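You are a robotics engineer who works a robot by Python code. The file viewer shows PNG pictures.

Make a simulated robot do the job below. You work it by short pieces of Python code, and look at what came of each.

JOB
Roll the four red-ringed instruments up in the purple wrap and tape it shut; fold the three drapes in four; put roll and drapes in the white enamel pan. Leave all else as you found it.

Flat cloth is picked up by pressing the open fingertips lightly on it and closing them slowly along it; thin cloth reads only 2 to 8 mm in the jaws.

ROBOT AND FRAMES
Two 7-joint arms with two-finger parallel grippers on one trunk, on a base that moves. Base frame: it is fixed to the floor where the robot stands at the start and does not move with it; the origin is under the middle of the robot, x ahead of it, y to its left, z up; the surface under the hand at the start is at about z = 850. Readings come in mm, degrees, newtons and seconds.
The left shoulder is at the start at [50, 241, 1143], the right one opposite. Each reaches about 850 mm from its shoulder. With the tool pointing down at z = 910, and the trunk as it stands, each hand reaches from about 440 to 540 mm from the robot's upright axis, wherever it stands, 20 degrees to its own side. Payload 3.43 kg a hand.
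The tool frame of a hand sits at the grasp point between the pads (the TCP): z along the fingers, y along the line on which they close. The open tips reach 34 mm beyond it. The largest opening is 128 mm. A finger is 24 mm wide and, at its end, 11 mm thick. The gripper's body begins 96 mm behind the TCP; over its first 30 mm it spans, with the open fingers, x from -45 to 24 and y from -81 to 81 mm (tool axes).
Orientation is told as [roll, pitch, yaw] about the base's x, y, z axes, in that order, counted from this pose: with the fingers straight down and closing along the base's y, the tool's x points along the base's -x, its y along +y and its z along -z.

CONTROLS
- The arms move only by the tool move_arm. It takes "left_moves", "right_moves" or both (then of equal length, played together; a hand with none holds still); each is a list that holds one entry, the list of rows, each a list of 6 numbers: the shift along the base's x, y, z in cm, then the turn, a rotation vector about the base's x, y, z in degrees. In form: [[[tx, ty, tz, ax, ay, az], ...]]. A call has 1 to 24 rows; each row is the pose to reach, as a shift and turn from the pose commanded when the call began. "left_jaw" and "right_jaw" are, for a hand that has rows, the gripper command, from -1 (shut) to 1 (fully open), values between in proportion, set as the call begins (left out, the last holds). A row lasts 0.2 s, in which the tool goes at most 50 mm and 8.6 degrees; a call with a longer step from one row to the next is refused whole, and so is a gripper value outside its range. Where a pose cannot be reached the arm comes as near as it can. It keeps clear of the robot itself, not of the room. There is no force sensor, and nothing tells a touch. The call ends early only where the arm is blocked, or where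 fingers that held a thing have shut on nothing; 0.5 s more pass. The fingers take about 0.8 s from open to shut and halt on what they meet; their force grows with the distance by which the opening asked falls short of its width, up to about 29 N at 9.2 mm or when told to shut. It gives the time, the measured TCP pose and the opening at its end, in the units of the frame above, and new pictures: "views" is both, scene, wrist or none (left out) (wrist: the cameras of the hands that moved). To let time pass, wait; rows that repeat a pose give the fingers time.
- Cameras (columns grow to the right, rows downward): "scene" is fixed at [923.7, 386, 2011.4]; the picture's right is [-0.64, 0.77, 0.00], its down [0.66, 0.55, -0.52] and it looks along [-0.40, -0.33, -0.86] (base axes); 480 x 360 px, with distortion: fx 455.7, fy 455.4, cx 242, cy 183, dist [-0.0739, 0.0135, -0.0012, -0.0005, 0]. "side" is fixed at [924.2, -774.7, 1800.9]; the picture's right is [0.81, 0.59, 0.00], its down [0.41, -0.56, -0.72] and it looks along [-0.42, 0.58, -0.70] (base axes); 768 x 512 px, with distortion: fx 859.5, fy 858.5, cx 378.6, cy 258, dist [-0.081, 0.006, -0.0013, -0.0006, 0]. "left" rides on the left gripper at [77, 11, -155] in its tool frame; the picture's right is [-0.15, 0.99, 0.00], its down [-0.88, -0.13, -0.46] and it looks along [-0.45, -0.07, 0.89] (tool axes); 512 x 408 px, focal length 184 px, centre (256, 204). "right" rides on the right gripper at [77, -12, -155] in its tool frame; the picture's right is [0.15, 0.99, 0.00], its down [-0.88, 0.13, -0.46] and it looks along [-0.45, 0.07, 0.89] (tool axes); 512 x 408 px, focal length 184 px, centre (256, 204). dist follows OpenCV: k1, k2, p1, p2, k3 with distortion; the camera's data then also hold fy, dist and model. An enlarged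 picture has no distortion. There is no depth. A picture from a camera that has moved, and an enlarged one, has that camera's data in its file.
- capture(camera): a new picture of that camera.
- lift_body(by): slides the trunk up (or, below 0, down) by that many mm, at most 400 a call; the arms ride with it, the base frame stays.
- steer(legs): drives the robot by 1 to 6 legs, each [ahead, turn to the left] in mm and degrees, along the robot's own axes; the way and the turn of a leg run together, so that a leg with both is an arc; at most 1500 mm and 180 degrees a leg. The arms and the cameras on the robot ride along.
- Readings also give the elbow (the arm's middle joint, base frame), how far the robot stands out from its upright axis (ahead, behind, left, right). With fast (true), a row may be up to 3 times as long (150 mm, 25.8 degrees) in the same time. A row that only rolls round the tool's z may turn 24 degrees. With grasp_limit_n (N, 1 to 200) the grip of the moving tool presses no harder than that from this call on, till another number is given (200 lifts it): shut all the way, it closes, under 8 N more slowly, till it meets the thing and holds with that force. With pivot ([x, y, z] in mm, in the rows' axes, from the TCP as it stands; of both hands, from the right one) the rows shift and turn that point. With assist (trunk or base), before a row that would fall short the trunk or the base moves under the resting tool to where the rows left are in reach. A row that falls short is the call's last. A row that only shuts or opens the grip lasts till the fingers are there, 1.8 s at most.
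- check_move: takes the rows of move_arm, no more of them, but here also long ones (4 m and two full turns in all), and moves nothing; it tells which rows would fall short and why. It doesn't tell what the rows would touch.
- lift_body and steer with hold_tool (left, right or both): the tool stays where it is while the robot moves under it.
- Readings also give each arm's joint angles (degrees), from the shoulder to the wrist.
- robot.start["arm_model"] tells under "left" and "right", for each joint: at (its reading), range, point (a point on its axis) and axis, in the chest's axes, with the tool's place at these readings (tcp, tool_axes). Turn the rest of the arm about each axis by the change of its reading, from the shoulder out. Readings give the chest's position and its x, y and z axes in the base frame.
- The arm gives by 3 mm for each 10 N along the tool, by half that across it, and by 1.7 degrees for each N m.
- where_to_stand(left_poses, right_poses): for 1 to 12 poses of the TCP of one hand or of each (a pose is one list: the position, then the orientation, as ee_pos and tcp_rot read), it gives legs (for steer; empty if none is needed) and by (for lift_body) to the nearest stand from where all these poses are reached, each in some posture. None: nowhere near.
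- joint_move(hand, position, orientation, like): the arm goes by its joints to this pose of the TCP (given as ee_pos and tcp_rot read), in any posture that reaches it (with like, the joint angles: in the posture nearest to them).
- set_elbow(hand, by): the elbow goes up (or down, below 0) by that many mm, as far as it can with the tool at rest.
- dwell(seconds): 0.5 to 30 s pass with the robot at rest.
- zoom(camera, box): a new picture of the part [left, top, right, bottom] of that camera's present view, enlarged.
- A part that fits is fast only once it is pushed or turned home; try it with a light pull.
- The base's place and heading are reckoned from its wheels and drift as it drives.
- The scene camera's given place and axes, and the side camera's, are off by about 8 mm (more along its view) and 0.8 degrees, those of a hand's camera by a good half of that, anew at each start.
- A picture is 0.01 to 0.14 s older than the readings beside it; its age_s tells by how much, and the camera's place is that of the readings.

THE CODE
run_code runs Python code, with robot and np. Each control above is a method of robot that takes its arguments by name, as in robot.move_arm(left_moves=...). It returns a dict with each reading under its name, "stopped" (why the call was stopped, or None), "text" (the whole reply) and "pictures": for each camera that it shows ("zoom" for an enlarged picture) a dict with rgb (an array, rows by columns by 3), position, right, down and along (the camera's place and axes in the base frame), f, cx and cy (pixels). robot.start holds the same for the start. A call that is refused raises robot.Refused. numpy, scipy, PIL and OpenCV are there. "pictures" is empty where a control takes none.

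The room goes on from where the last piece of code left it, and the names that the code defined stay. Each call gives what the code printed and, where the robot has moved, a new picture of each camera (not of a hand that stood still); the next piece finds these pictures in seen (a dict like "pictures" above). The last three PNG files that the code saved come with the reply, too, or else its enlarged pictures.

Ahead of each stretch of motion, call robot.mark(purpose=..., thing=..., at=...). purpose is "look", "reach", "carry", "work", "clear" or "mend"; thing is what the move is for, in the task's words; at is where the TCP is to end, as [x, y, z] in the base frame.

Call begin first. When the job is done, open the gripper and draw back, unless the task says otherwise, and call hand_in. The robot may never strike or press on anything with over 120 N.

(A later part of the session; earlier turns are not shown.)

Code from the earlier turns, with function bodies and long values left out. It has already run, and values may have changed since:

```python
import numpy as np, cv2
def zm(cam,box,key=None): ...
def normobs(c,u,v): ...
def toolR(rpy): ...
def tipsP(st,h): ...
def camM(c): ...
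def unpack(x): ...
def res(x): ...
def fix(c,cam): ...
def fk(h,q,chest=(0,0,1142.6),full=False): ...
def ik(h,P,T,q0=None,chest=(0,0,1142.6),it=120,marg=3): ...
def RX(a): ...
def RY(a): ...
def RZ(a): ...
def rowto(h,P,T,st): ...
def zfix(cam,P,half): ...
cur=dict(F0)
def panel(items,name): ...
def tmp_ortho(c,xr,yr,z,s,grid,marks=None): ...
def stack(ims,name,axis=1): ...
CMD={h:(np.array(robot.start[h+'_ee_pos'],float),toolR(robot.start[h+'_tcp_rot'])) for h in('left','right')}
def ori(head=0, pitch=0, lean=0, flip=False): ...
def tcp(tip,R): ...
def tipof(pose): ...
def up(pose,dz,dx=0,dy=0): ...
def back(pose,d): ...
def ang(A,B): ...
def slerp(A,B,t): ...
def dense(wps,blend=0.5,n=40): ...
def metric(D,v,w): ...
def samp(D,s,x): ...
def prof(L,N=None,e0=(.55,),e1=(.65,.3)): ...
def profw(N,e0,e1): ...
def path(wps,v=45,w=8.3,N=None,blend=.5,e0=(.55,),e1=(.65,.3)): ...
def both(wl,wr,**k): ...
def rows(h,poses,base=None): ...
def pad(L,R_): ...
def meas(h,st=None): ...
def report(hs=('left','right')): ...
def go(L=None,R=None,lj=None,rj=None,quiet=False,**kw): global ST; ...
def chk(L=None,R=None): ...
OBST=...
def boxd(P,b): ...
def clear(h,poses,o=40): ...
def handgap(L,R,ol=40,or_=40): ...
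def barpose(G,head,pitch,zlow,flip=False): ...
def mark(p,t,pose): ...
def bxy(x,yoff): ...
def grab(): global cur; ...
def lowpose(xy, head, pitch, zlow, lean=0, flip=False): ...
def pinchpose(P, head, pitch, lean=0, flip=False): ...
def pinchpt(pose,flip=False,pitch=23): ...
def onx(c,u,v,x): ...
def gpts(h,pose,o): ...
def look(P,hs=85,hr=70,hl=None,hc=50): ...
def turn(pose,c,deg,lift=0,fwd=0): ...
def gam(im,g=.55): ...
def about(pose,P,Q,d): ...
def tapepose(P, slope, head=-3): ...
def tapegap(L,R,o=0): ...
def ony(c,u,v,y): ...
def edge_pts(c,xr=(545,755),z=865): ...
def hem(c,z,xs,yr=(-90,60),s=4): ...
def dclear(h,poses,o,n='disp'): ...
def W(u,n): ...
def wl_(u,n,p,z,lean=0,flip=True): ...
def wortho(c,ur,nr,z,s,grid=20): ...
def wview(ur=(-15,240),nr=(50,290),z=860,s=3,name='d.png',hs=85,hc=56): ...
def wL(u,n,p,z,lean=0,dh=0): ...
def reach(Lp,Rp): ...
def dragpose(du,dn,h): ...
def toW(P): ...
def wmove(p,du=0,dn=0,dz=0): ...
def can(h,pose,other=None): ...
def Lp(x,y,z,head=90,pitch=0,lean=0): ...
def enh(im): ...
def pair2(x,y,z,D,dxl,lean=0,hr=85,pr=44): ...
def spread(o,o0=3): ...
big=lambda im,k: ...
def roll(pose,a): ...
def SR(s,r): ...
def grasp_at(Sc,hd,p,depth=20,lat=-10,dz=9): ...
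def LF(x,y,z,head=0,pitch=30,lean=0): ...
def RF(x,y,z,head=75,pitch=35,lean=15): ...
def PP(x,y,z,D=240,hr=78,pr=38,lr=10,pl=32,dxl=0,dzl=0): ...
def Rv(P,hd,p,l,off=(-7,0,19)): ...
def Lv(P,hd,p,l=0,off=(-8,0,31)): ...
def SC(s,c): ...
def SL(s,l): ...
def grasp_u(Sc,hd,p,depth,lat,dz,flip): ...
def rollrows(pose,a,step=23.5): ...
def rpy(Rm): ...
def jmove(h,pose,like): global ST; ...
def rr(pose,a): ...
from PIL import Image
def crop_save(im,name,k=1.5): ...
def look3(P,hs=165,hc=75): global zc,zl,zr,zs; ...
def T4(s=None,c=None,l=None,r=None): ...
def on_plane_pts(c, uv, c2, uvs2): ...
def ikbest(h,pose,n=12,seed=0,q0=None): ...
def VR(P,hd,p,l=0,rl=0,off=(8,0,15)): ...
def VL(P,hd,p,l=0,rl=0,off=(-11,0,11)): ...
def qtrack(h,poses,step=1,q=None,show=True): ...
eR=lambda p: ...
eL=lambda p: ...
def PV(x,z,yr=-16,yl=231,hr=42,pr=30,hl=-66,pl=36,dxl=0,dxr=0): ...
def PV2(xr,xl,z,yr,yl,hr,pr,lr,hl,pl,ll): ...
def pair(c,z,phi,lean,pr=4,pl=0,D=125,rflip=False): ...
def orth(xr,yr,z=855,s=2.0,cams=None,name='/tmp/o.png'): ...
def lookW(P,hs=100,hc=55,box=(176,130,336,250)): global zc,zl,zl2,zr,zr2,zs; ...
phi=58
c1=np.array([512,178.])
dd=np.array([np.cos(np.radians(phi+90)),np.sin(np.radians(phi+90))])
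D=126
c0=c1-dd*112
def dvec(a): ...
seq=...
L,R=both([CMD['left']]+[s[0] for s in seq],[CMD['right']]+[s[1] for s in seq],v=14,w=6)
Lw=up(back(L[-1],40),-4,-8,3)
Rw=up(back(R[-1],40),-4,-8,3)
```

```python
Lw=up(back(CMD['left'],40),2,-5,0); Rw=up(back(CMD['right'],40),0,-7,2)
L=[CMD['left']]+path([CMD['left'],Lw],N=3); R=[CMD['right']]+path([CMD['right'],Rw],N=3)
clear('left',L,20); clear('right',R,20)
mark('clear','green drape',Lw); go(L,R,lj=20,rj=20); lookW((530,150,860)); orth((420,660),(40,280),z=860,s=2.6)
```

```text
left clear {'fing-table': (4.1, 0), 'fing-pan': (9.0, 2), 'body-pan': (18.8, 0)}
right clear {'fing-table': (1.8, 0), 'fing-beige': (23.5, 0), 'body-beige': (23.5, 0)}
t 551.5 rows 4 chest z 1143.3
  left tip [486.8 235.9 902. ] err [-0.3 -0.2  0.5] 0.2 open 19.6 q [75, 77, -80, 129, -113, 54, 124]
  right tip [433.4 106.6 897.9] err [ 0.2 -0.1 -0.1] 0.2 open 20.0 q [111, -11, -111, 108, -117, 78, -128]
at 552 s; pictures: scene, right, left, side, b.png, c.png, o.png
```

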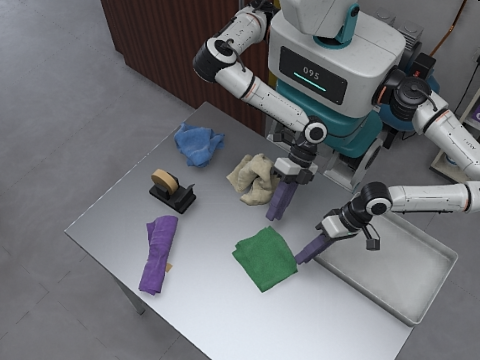

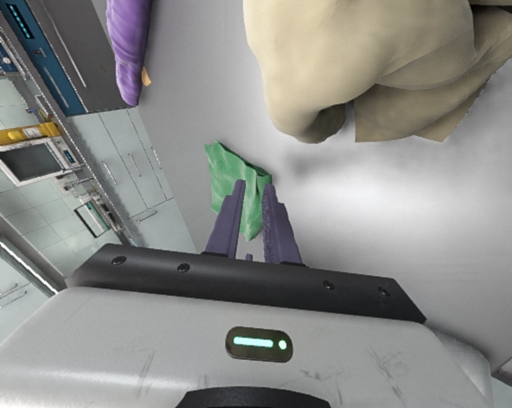

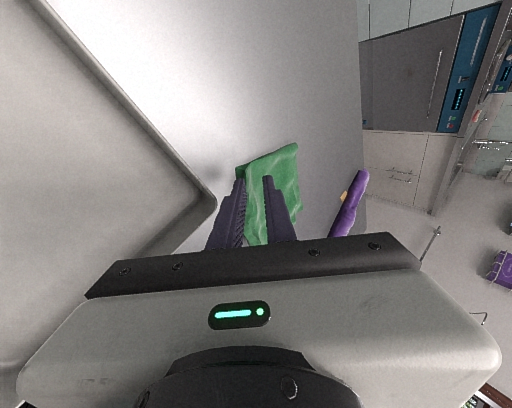

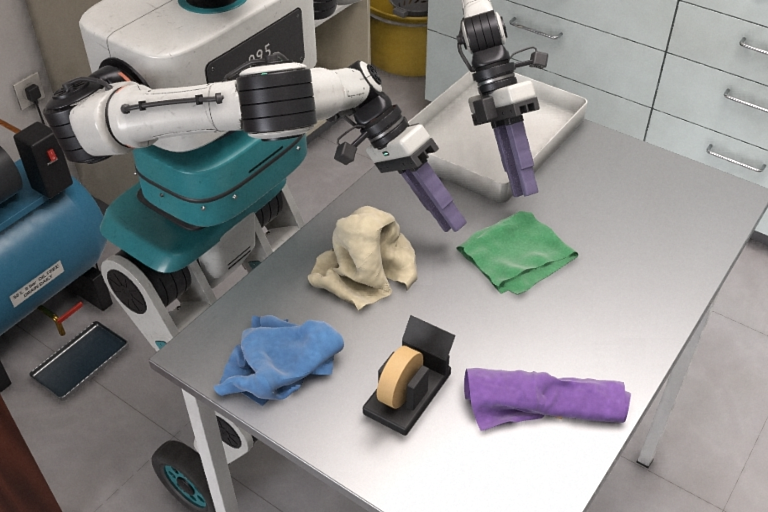

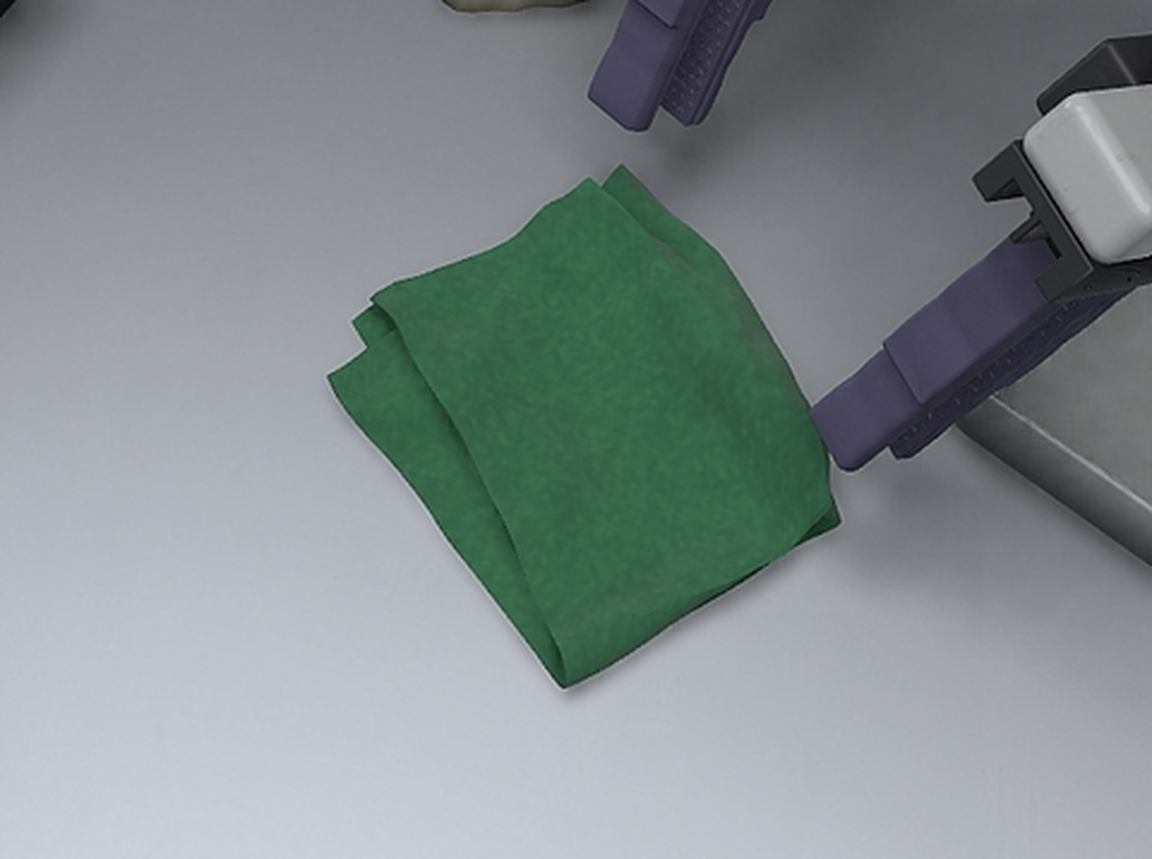

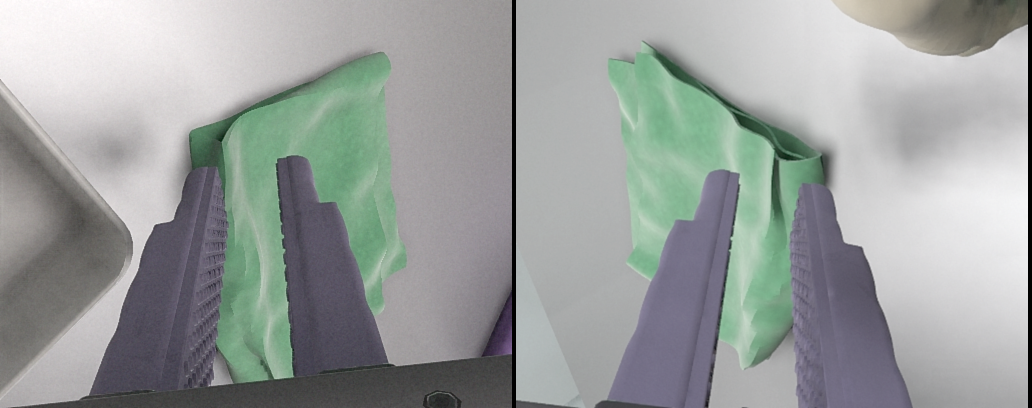

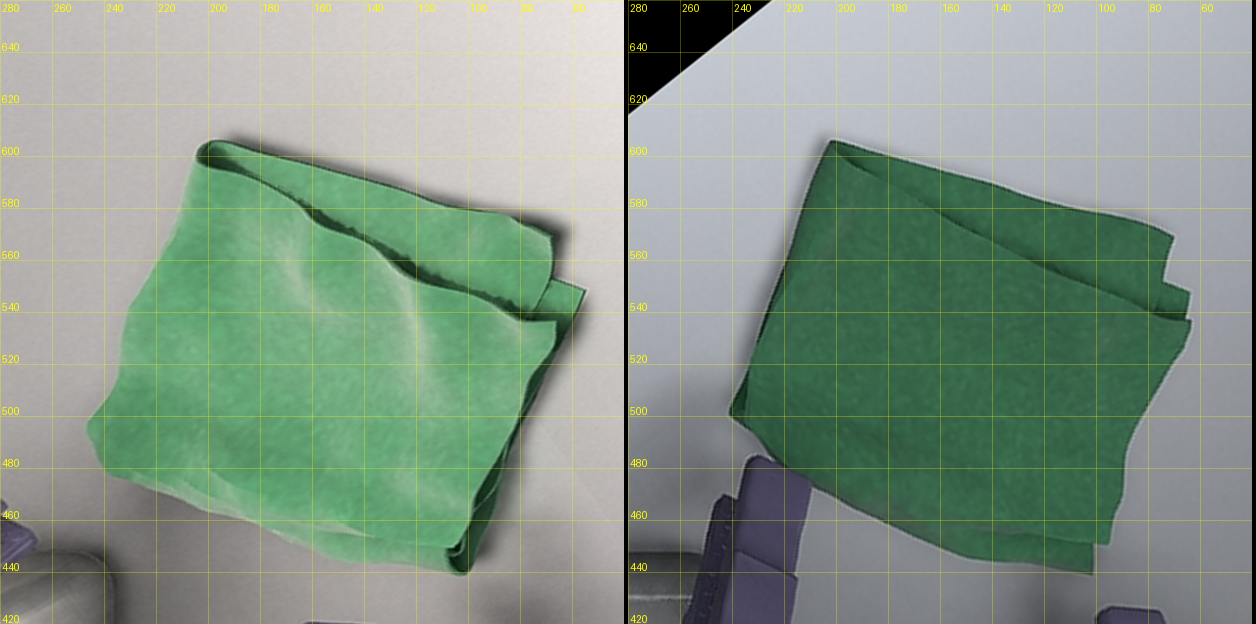

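```python
OBST['green']=((438,608),(56,245),(850,875))
grab(); zs=zfix('side',(350,-20,880),62); zc=zfix('scene',(350,-20,880),34); zr=cur['right']; zl=cur['left']
crop_save(zs['rgb'],'/tmp/a.png',1.5); crop_save(zc['rgb'],'/tmp/b.png',2.4)
zr2=zm('right',[225,0,512,190]); crop_save(zr2['rgb'],'/tmp/c.png',2)
```

```text
at 552 s; pictures: a.png, b.png, c.png
```

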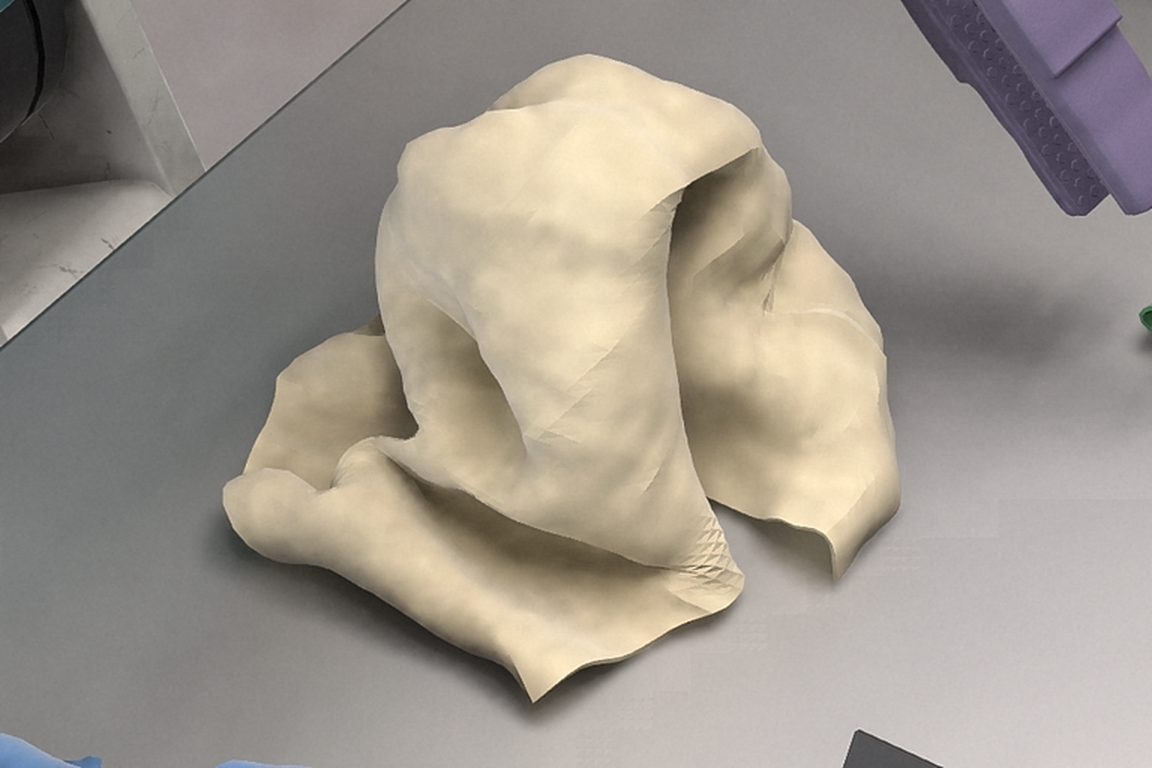

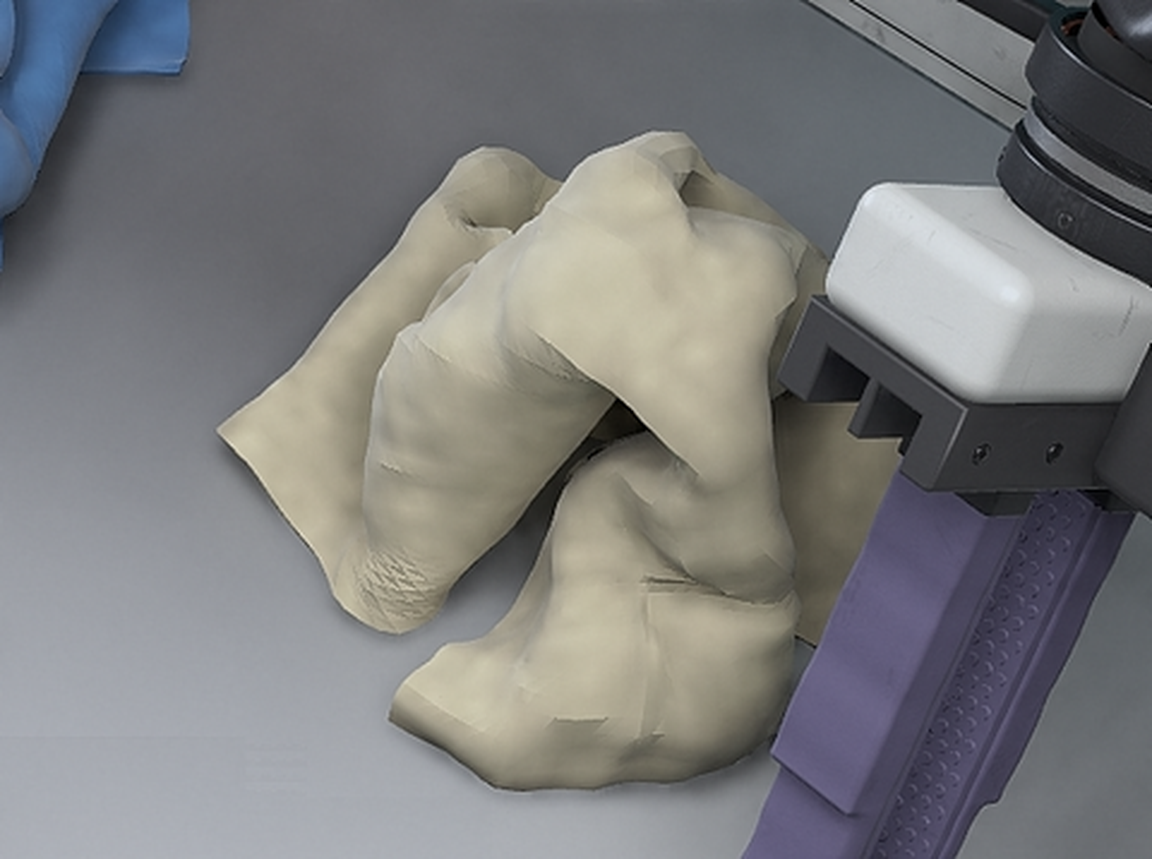

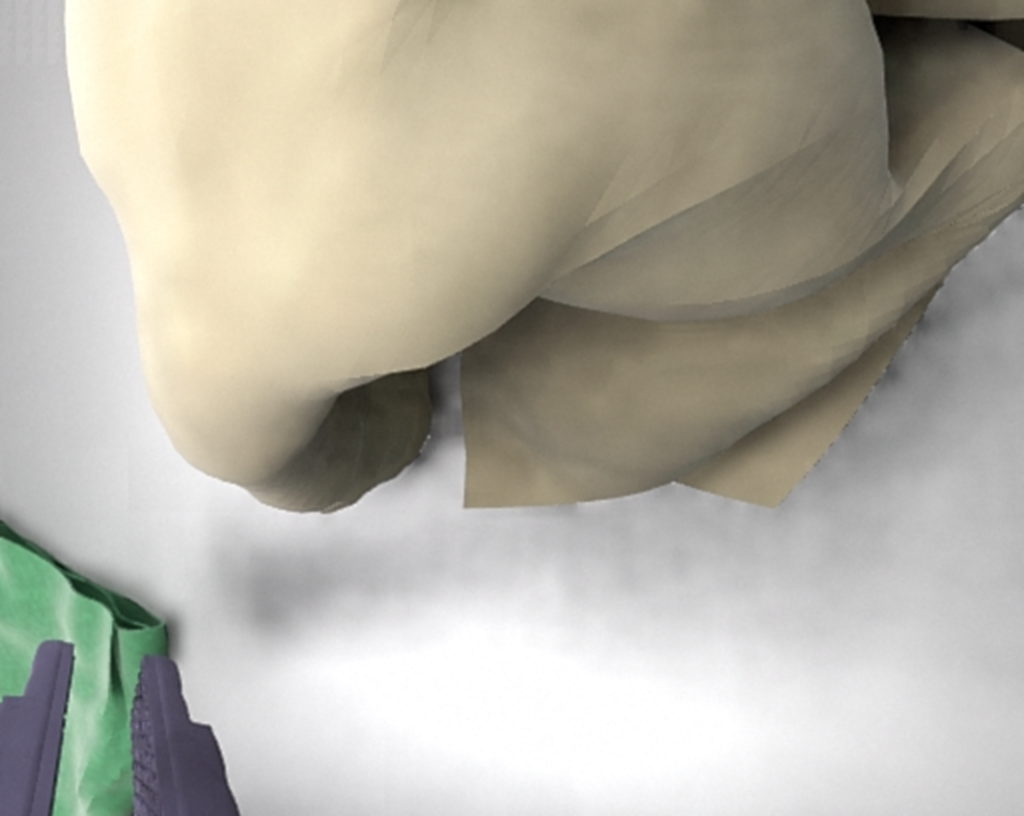

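```python
def match(sd,sc):
    for p in sd:
        r=on_plane_pts(zs,(p[0]/1.5,p[1]/1.5),zc,np.array(sc)/2.4); print('  ',p,r[0],round(r[1],1),(r[2]*2.4))
print('P',T4((533,702),(217,431))); match([(560,680),(585,665),(620,660),(680,625),(720,610),(745,590)],[(217,431),(260,480),(300,535),(330,580),(345,610),(400,633),(440,610)])
print('P ridge'); match([(515,675),(500,658),(450,636),(390,605),(330,567)],[(217,431),(255,400),(290,370),(330,320),(390,250),(430,200)])
print('Q',T4((836,582),(390,722))); match([(833,560),(830,538),(810,527),(770,518),(740,508),(710,497)],[(390,722),(392,700),(415,672),(442,645),(490,635),(520,595),(545,540)])
print('Q other'); match([(850,565),(865,548),(885,525),(900,505)],[(390,722),(440,750),(490,787),(560,790)])
z1=zfix('side',(415,-10,862),26); z2=zfix('scene',(415,-10,862),17); z3=zfix('side',(388,-82,858),26); z4=zfix('scene',(388,-82,858),17)
stack([z1['rgb'],np.array(Image.fromarray(z2['rgb']).resize((686,512)))],'/tmp/a.png'); stack([z3['rgb'],np.array(Image.fromarray(z4['rgb']).resize((686,512)))],'/tmp/b.png')
orth((260,460),(-120,80),z=860,s=3.4)
```

```text
P (array([391. , -95.8, 856.3]), array([0., 0.]))
   (560, 680) [394.1 -89.  860.1] 0.0 [230.4 446.4]
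   (585, 665) [395.9 -81.3 859.7] 0.0 [252.  470.4]
   (620, 660) [397.3 -68.9 851.5] 0.0 [288.  520.8]
   (680, 625) [404.1 -53.4 854.9] 0.0 [321.6 566.4]
   (720, 610) [408.8 -43.1 854.2] 0.0 [343.2 607.2]
   (745, 590) [413.1 -39.5 861.4] 1.2 [345.6 609.6]
P ridge
   (515, 675) [384.  -93.5 859.3] 0.2 [242.4 410.4]
   (500, 658) [378.5 -92.2 860.7] 0.0 [261.6 393.6]
   (450, 636) [363.3 -92.3 859.2] 0.0 [302.4 355.2]
   (390, 605) [345.6 -93.3 860.2] 0.2 [345.6 300. ]
   (330, 567) [327.2 -93.4 862.5] 0.0 [393.6 244.8]
Q (array([424.9, -16.5, 851.5]), array([0.2, 0.2]))
   (833, 560) [424.1 -16.5 858.6] 0.0 [391.2 705.6]
   (830, 538) [422.3 -15.4 864.4] 0.0 [400.8 691.2]
   (810, 527) [416.4 -15.6 864.9] 0.0 [415.2 672. ]
   (770, 518) [404.6 -15.8 861.1] 0.2 [446.4 643.2]
   (740, 508) [392.7 -11.9 854.5] 0.0 [492.  631.2]
   (710, 497) [384.2 -12.8 854.1] 0.0 [511.2 607.2]
Q other
   (850, 565) [ 4.184e+02 -2.000e-01  8.397e+02] 0.0 [463.2 765.6]
   (865, 548) [420.    4.1 843.2] 0.0 [472.8 775.2]
   (885, 525) [422.5   9.  848.8] 0.0 [482.4 782.4]
   (900, 505) [426.   10.1 857.1] 0.0 [477.6 777.6]
at 552 s; pictures: a.png, b.png, o.png
```

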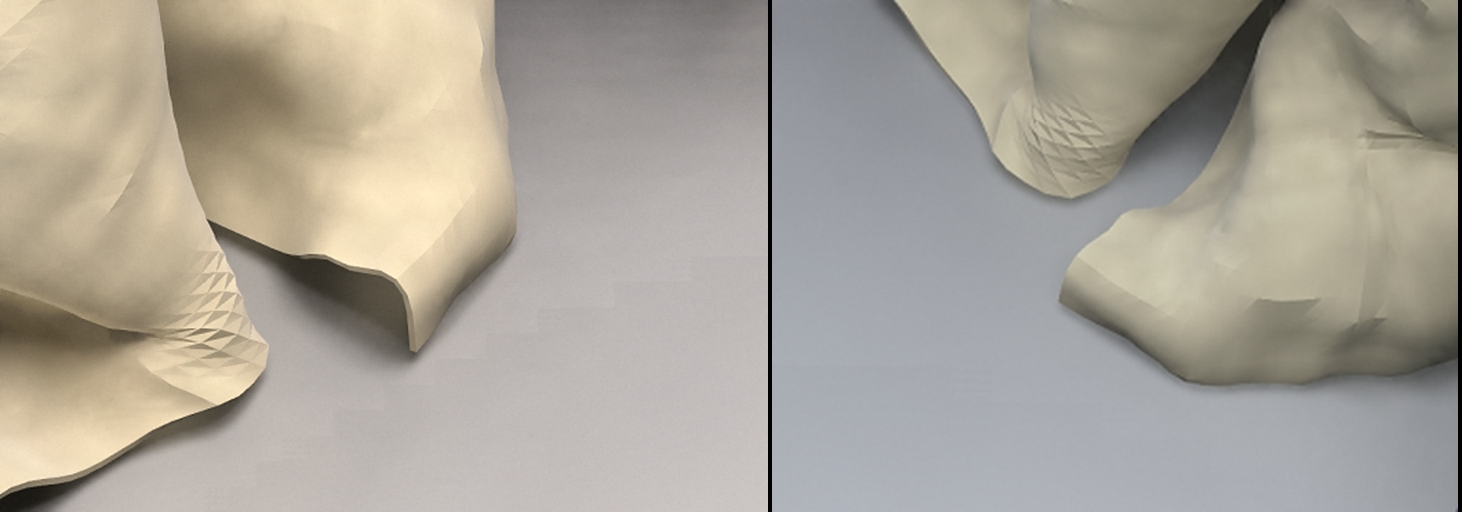

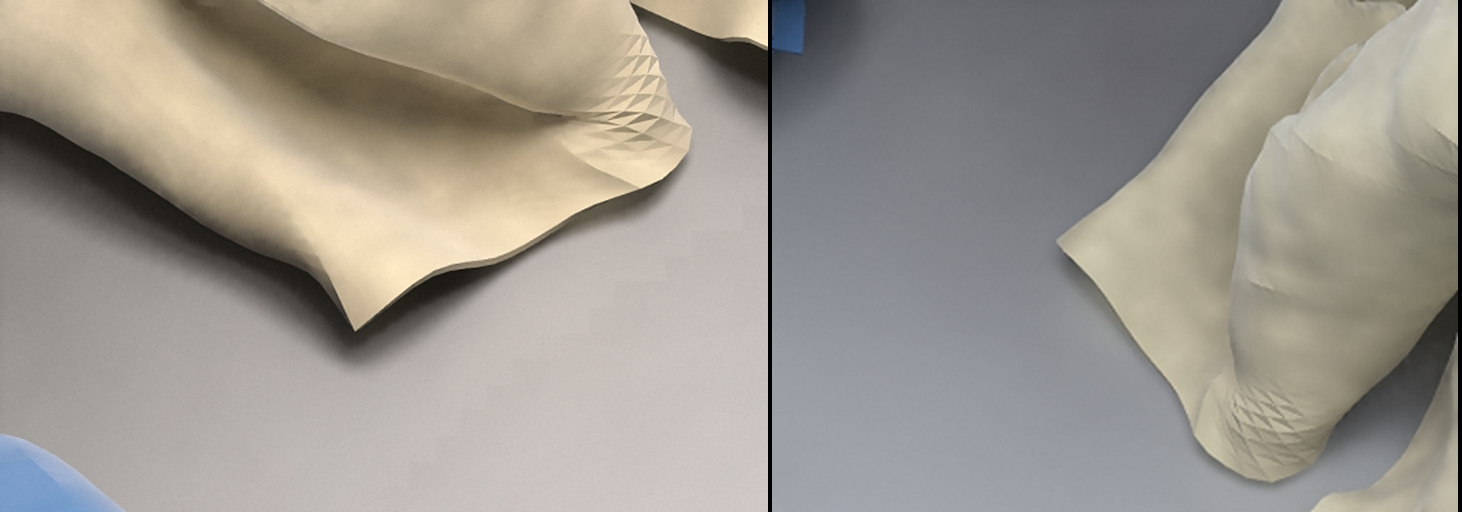

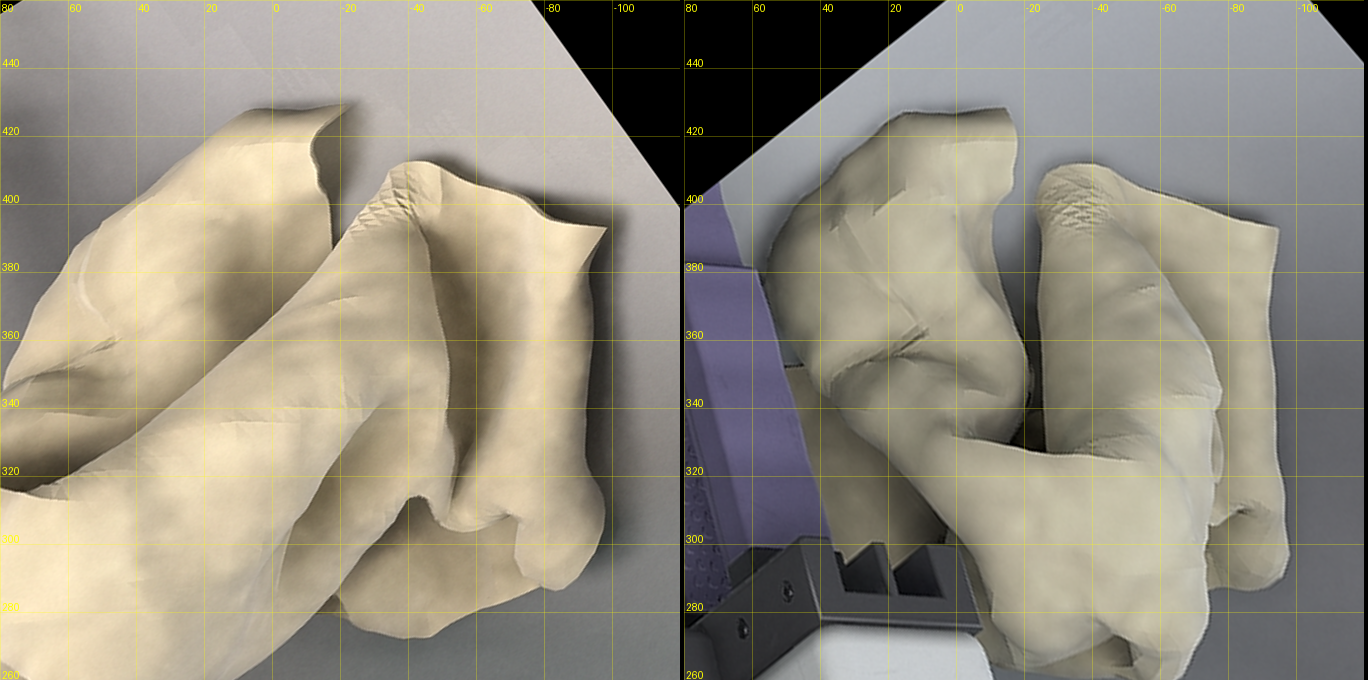

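```python
Pv=np.array([391,-95.8]); 
RgP=lowpose(Pv+dvec(128)*9,128,18,851.2,0,True)
LgQ=lowpose((414,4),-82,22,851.5,0,True)
print(tipof(RgP),tipof(LgQ)); handgap([LgQ],[RgP],36,42)
S0=LF(544,198,853.8,70,0); S1=LF(538,425,853.8,90,0)
L=path([CMD['left'],LF(520,215,915,70,0,14),up(S0,22),S0],e1=(.6,.3,.15))
R=path([CMD['right'],Lp(440,40,965,40,18,15),RF(415,-70,960,150,14,0),up(back(RgP,45),10)])
print(len(L),len(R)); clear('left',L[:-3],60); clear('right',R,42); handgap(L,R,60,42); chk(L,R); qtrack('right',R+[RgP],3); q=qtrack('left',L+[S1],3)
```

```text
[379.60375814 -81.2134756  854.90820393] [415.29039052  -5.18160565 855.99527912]
handgap (np.float64(26.1), 0, 'cam', 'cam')
8 19
left clear {'fing-table': (29.5, 0), 'fing-pan': (1.7, 0), 'fing-green': (5.6, 0)}
right clear {'fing-beige': (0.0, 16), 'fing-green': (26.9, 0)}
handgap (np.float64(99.7), 0, 'body', 'body')
chk 19 every row is in reach
   [111, -9, -109, 108, -114, 78, -127] 0.0 0.0 [336.0, -176.0, 1246.0]
   [112, 3, -101, 106, -98, 81, -125] 0.0 0.0 [339.0, -238.0, 1256.0]
   [111, 10, -97, 102, -86, 85, -116] 0.0 0.0 [339.0, -274.0, 1252.0]
   [109, 15, -96, 97, -77, 88, -105] 0.0 0.0 [339.0, -301.0, 1240.0]
   [107, 22, -96, 94, -68, 89, -94] 0.0 0.0 [334.0, -336.0, 1226.0]
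   [104, 31, -97, 97, -63, 85, -79] 0.0 0.0 [318.0, -384.0, 1207.0]
   [102, 39, -100, 106, -66, 77, -65] 0.2 0.0 [298.0, -422.0, 1190.0]
   [97, 38, -104, 107, -72, 70, -63] 0.0 0.0 [306.0, -415.0, 1168.0]
   [78, 72, -79, 125, -110, 61, 124] 0.0 0.0 [162.0, 530.0, 1122.0]
   [87, 47, -81, 100, -97, 87, 122] 0.0 0.0 [274.0, 456.0, 1133.0]
   [85, 34, -85, 79, -94, 92, 115] 0.2 0.0 [318.0, 397.0, 1122.0]
   [84, 55, -84, 70, -94, 90, 105] 0.1 0.0 [243.0, 484.0, 1124.0]
at 552 s; pictures: scene, side
```

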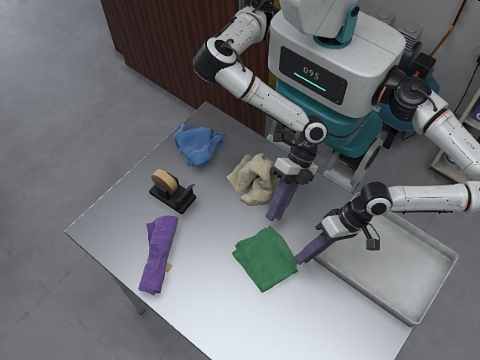

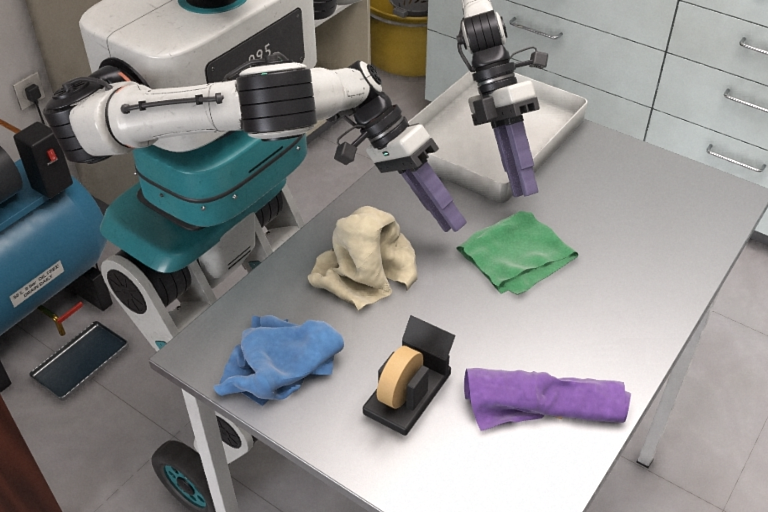

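```python
mark('reach','green drape',S0); go(L,lj=60)
```

```text
t 553.6 rows 8 chest z 1142.9
  left tip [544.1 197.6 854.9] err [ 0.1 -0.3  1.1] 0.2 open 59.6 q [86, 34, -86, 79, -94, 90, 115]
at 554 s; pictures: scene, left, side
```

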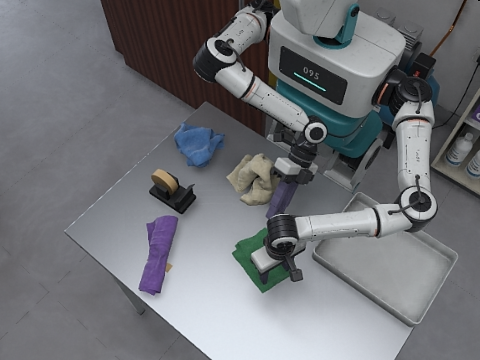

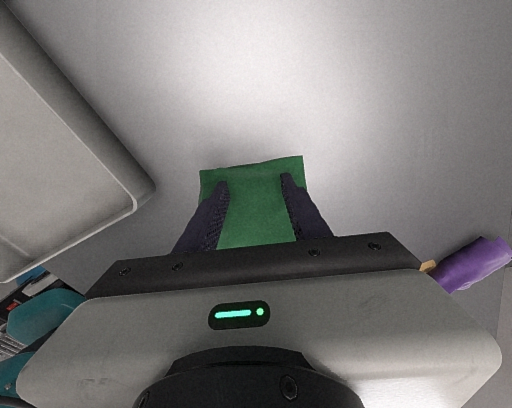

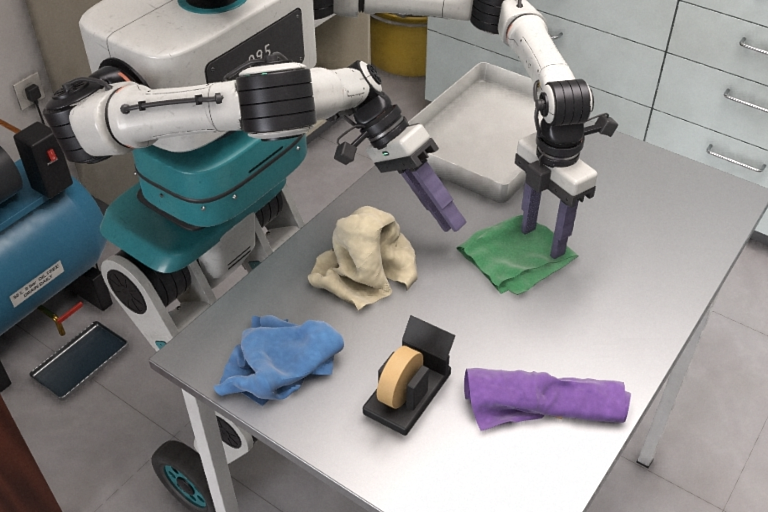

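```python
S1=LF(545,428,853.2,90,0)
R=path([CMD['right'],Lp(440,40,965,40,18,15),RF(415,-70,960,150,14,0),up(back(RgP,45),10)])
L=path([CMD['left'],LF(553,270,853.2,88,0),S1],N=len(R))
handgap(L,R,60,42)
if 'every row' in chk(L,R):
    mark('carry','green drape',S1); go(L,R,rj=42); lookW((520,370,860))
```

```text
handgap (np.float64(100.3), 0, 'body', 'fing')
chk 19 every row is in reach
t 557.8 rows 19 chest z 1143.5
  left tip [544.6 428.4 854.7] err [-0.5  0.4  1.5] 0.2 open 59.6 q [85, 54, -86, 68, -93, 89, 104]
  right tip [387.7 -92.3 908.1] err [-0.5 -0.1  0.4] 0.1 open 41.8 q [101, 39, -100, 106, -66, 77, -65]
at 558 s; pictures: scene, right, left, side, a.png, b.png, c.png
```

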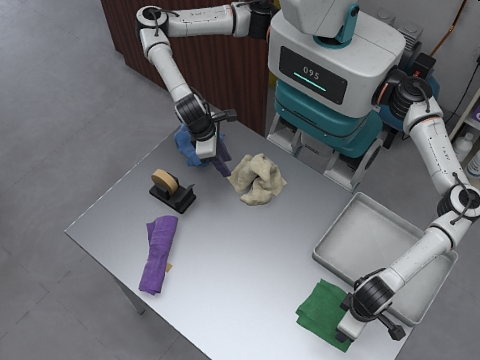

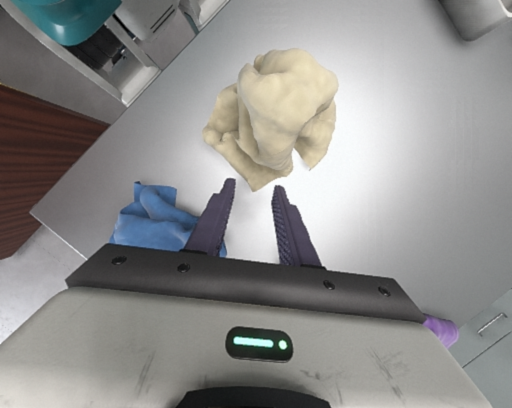

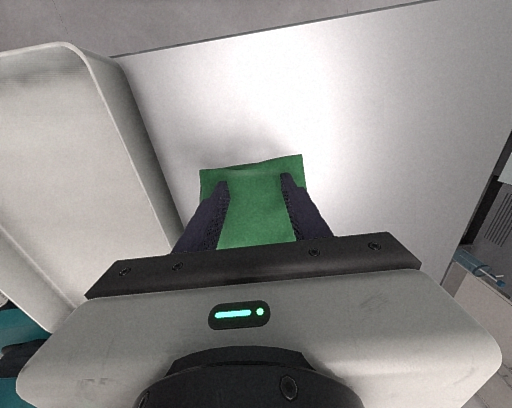

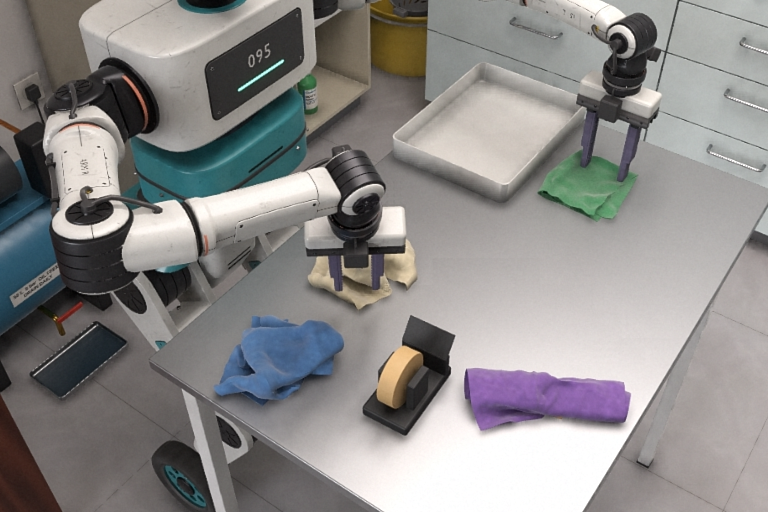

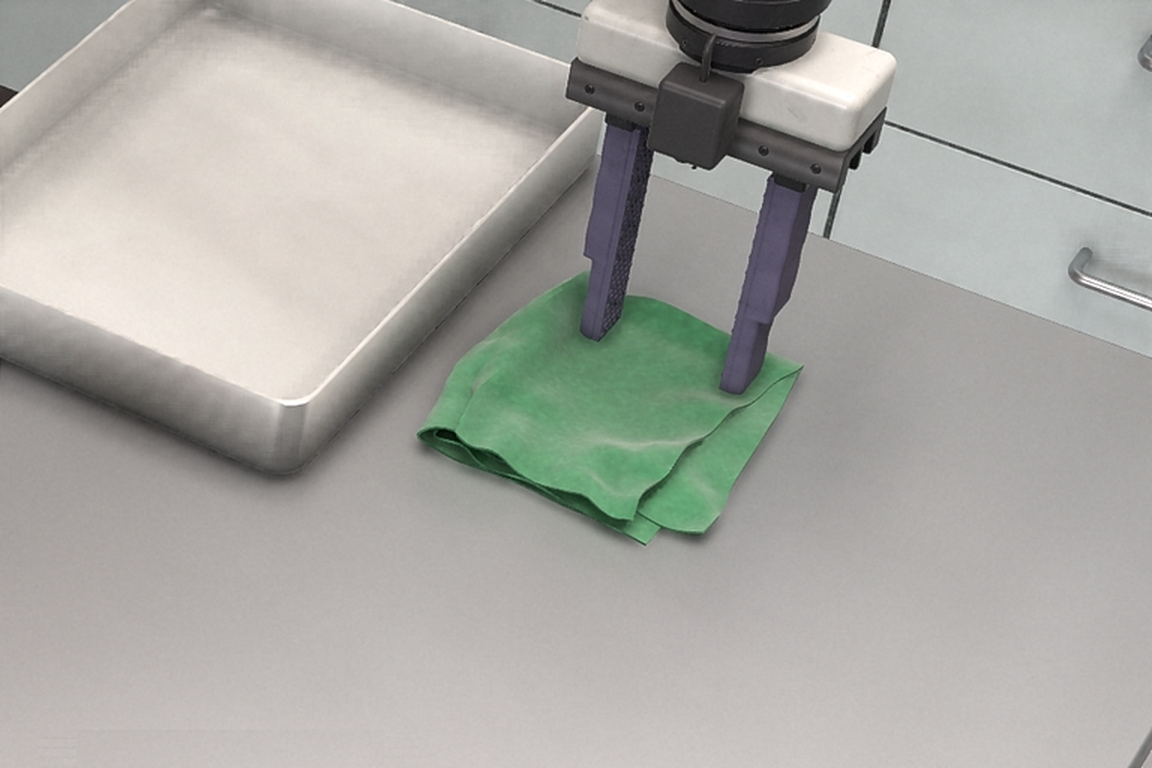

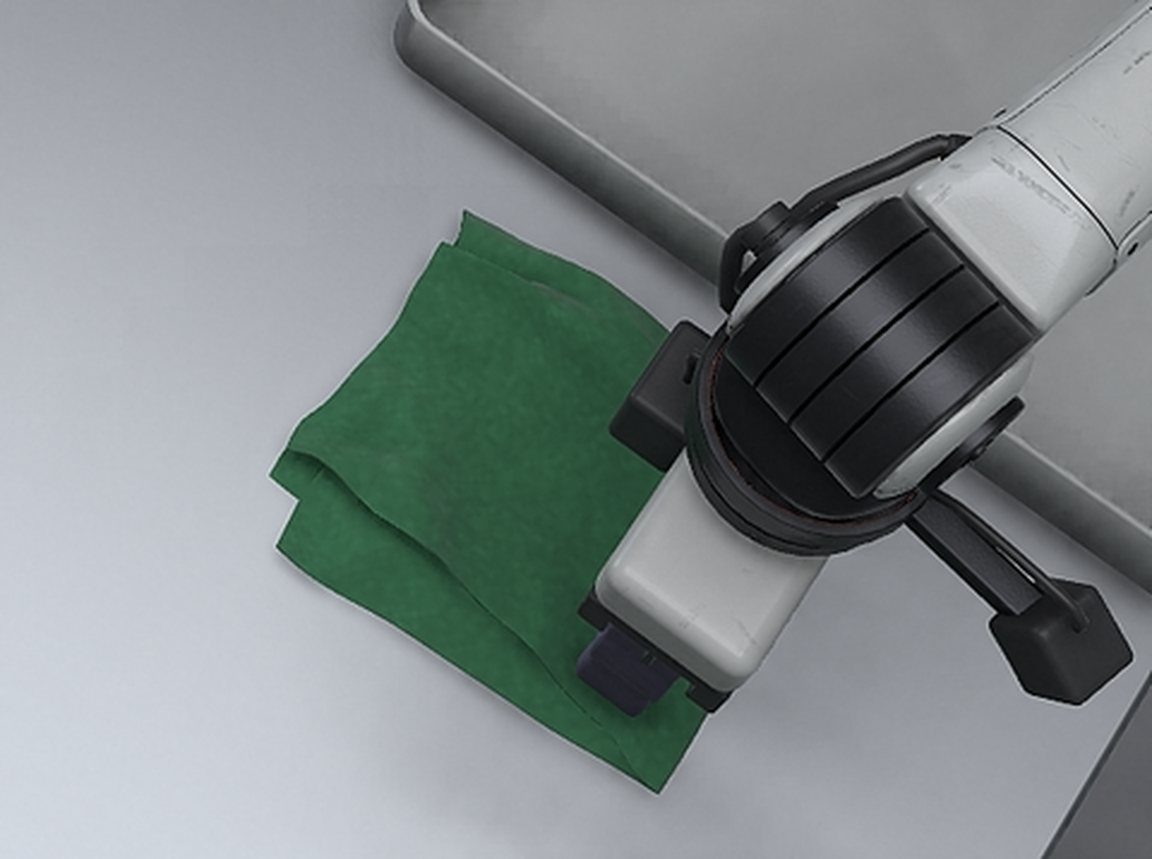

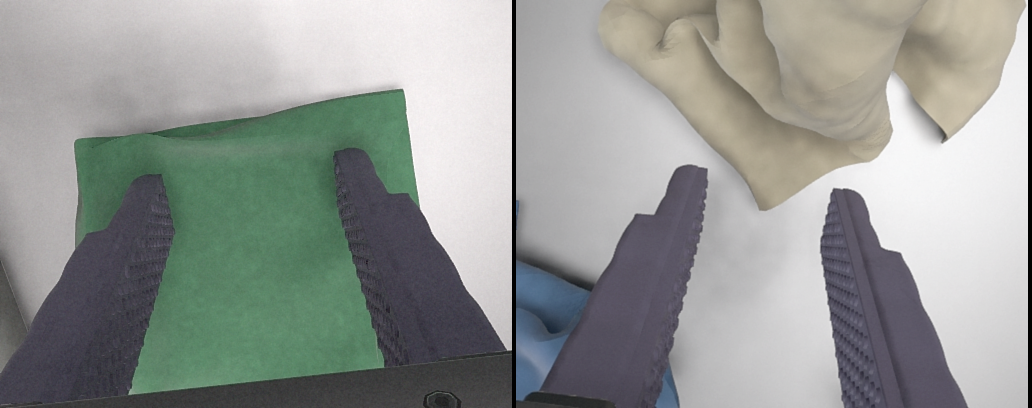

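```python
OBST['green']=((470,612),(298,458),(850,875))
L=path([CMD['left'],LF(540,415,920,80,0),LF(480,200,960,0,10),LF(425,40,935,-70,20),up(back(LgQ,22),14),LgQ],e1=(.6,.3,.15))
Rp=path([CMD['right'],up(back(RgP,14),6),RgP],N=7,e1=(.6,.3,.15)); R=[CMD['right']]*(len(L)-7)+Rp
print(len(L)); clear('left',L[2:-4],40); handgap(L,R,38,38)
t=chk(L[:14],R[:14]); qtrack('left',L,4); print(can('left',LgQ,RgP))
```

```text
25
left clear {'fing-beige': (0.0, 18)}
handgap (np.float64(26.1), 24, 'cam', 'cam')
chk 14 every row is in reach
   [88, 54, -85, 69, -92, 92, 101] 0.0 0.0 [248.0, 480.0, 1136.0]
   [93, 55, -84, 86, -92, 97, 87] 0.0 0.0 [246.0, 482.0, 1155.0]
   [94, 51, -83, 101, -92, 96, 73] 0.0 0.0 [258.0, 471.0, 1161.0]
   [94, 47, -81, 110, -92, 92, 55] 0.0 0.0 [276.0, 454.0, 1162.0]
   [92, 43, -80, 115, -91, 86, 32] 0.0 0.0 [291.0, 437.0, 1153.0]
   [87, 36, -80, 114, -91, 78, 6] 0.0 0.0 [312.0, 408.0, 1132.0]
   [79, 31, -85, 110, -97, 71, -4] 0.1 0.0 [321.0, 385.0, 1094.0]
   [79, 31, -85, 110, -97, 71, -4] 0.1 0.0 [321.0, 385.0, 1094.0]
ok
at 558 s; pictures: scene, side
```

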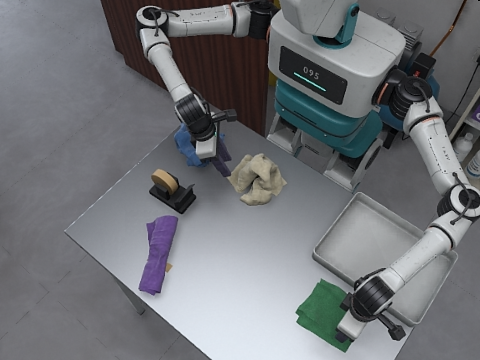

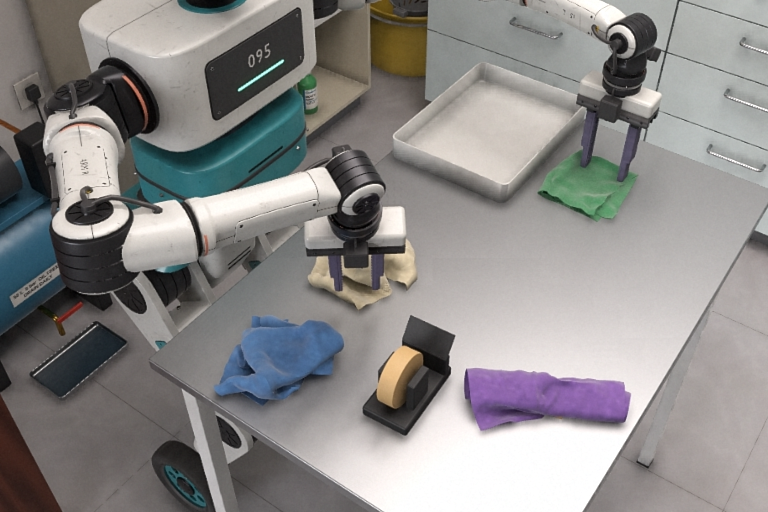

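```python
mark('reach','beige drape',LgQ)
go(L[:12],None,quiet=True); go(L[12:],R[12:],lj=38,rj=38); lookW((395,-45,865),60,34)
```

```text
t 563.8 rows 13 chest z 1142.5
  left tip [415.2  -4.8 856. ] err [-0.1  0.5 -0. ] 0.1 open 39.2 q [79, 31, -84, 110, -97, 71, -4]
  right tip [379.5 -81.6 855.1] err [-0.1 -0.4  0.2] 0.2 open 37.7 q [96, 38, -103, 107, -72, 71, -64]
at 564 s; pictures: scene, right, left, side, a.png, b.png, c.png
```

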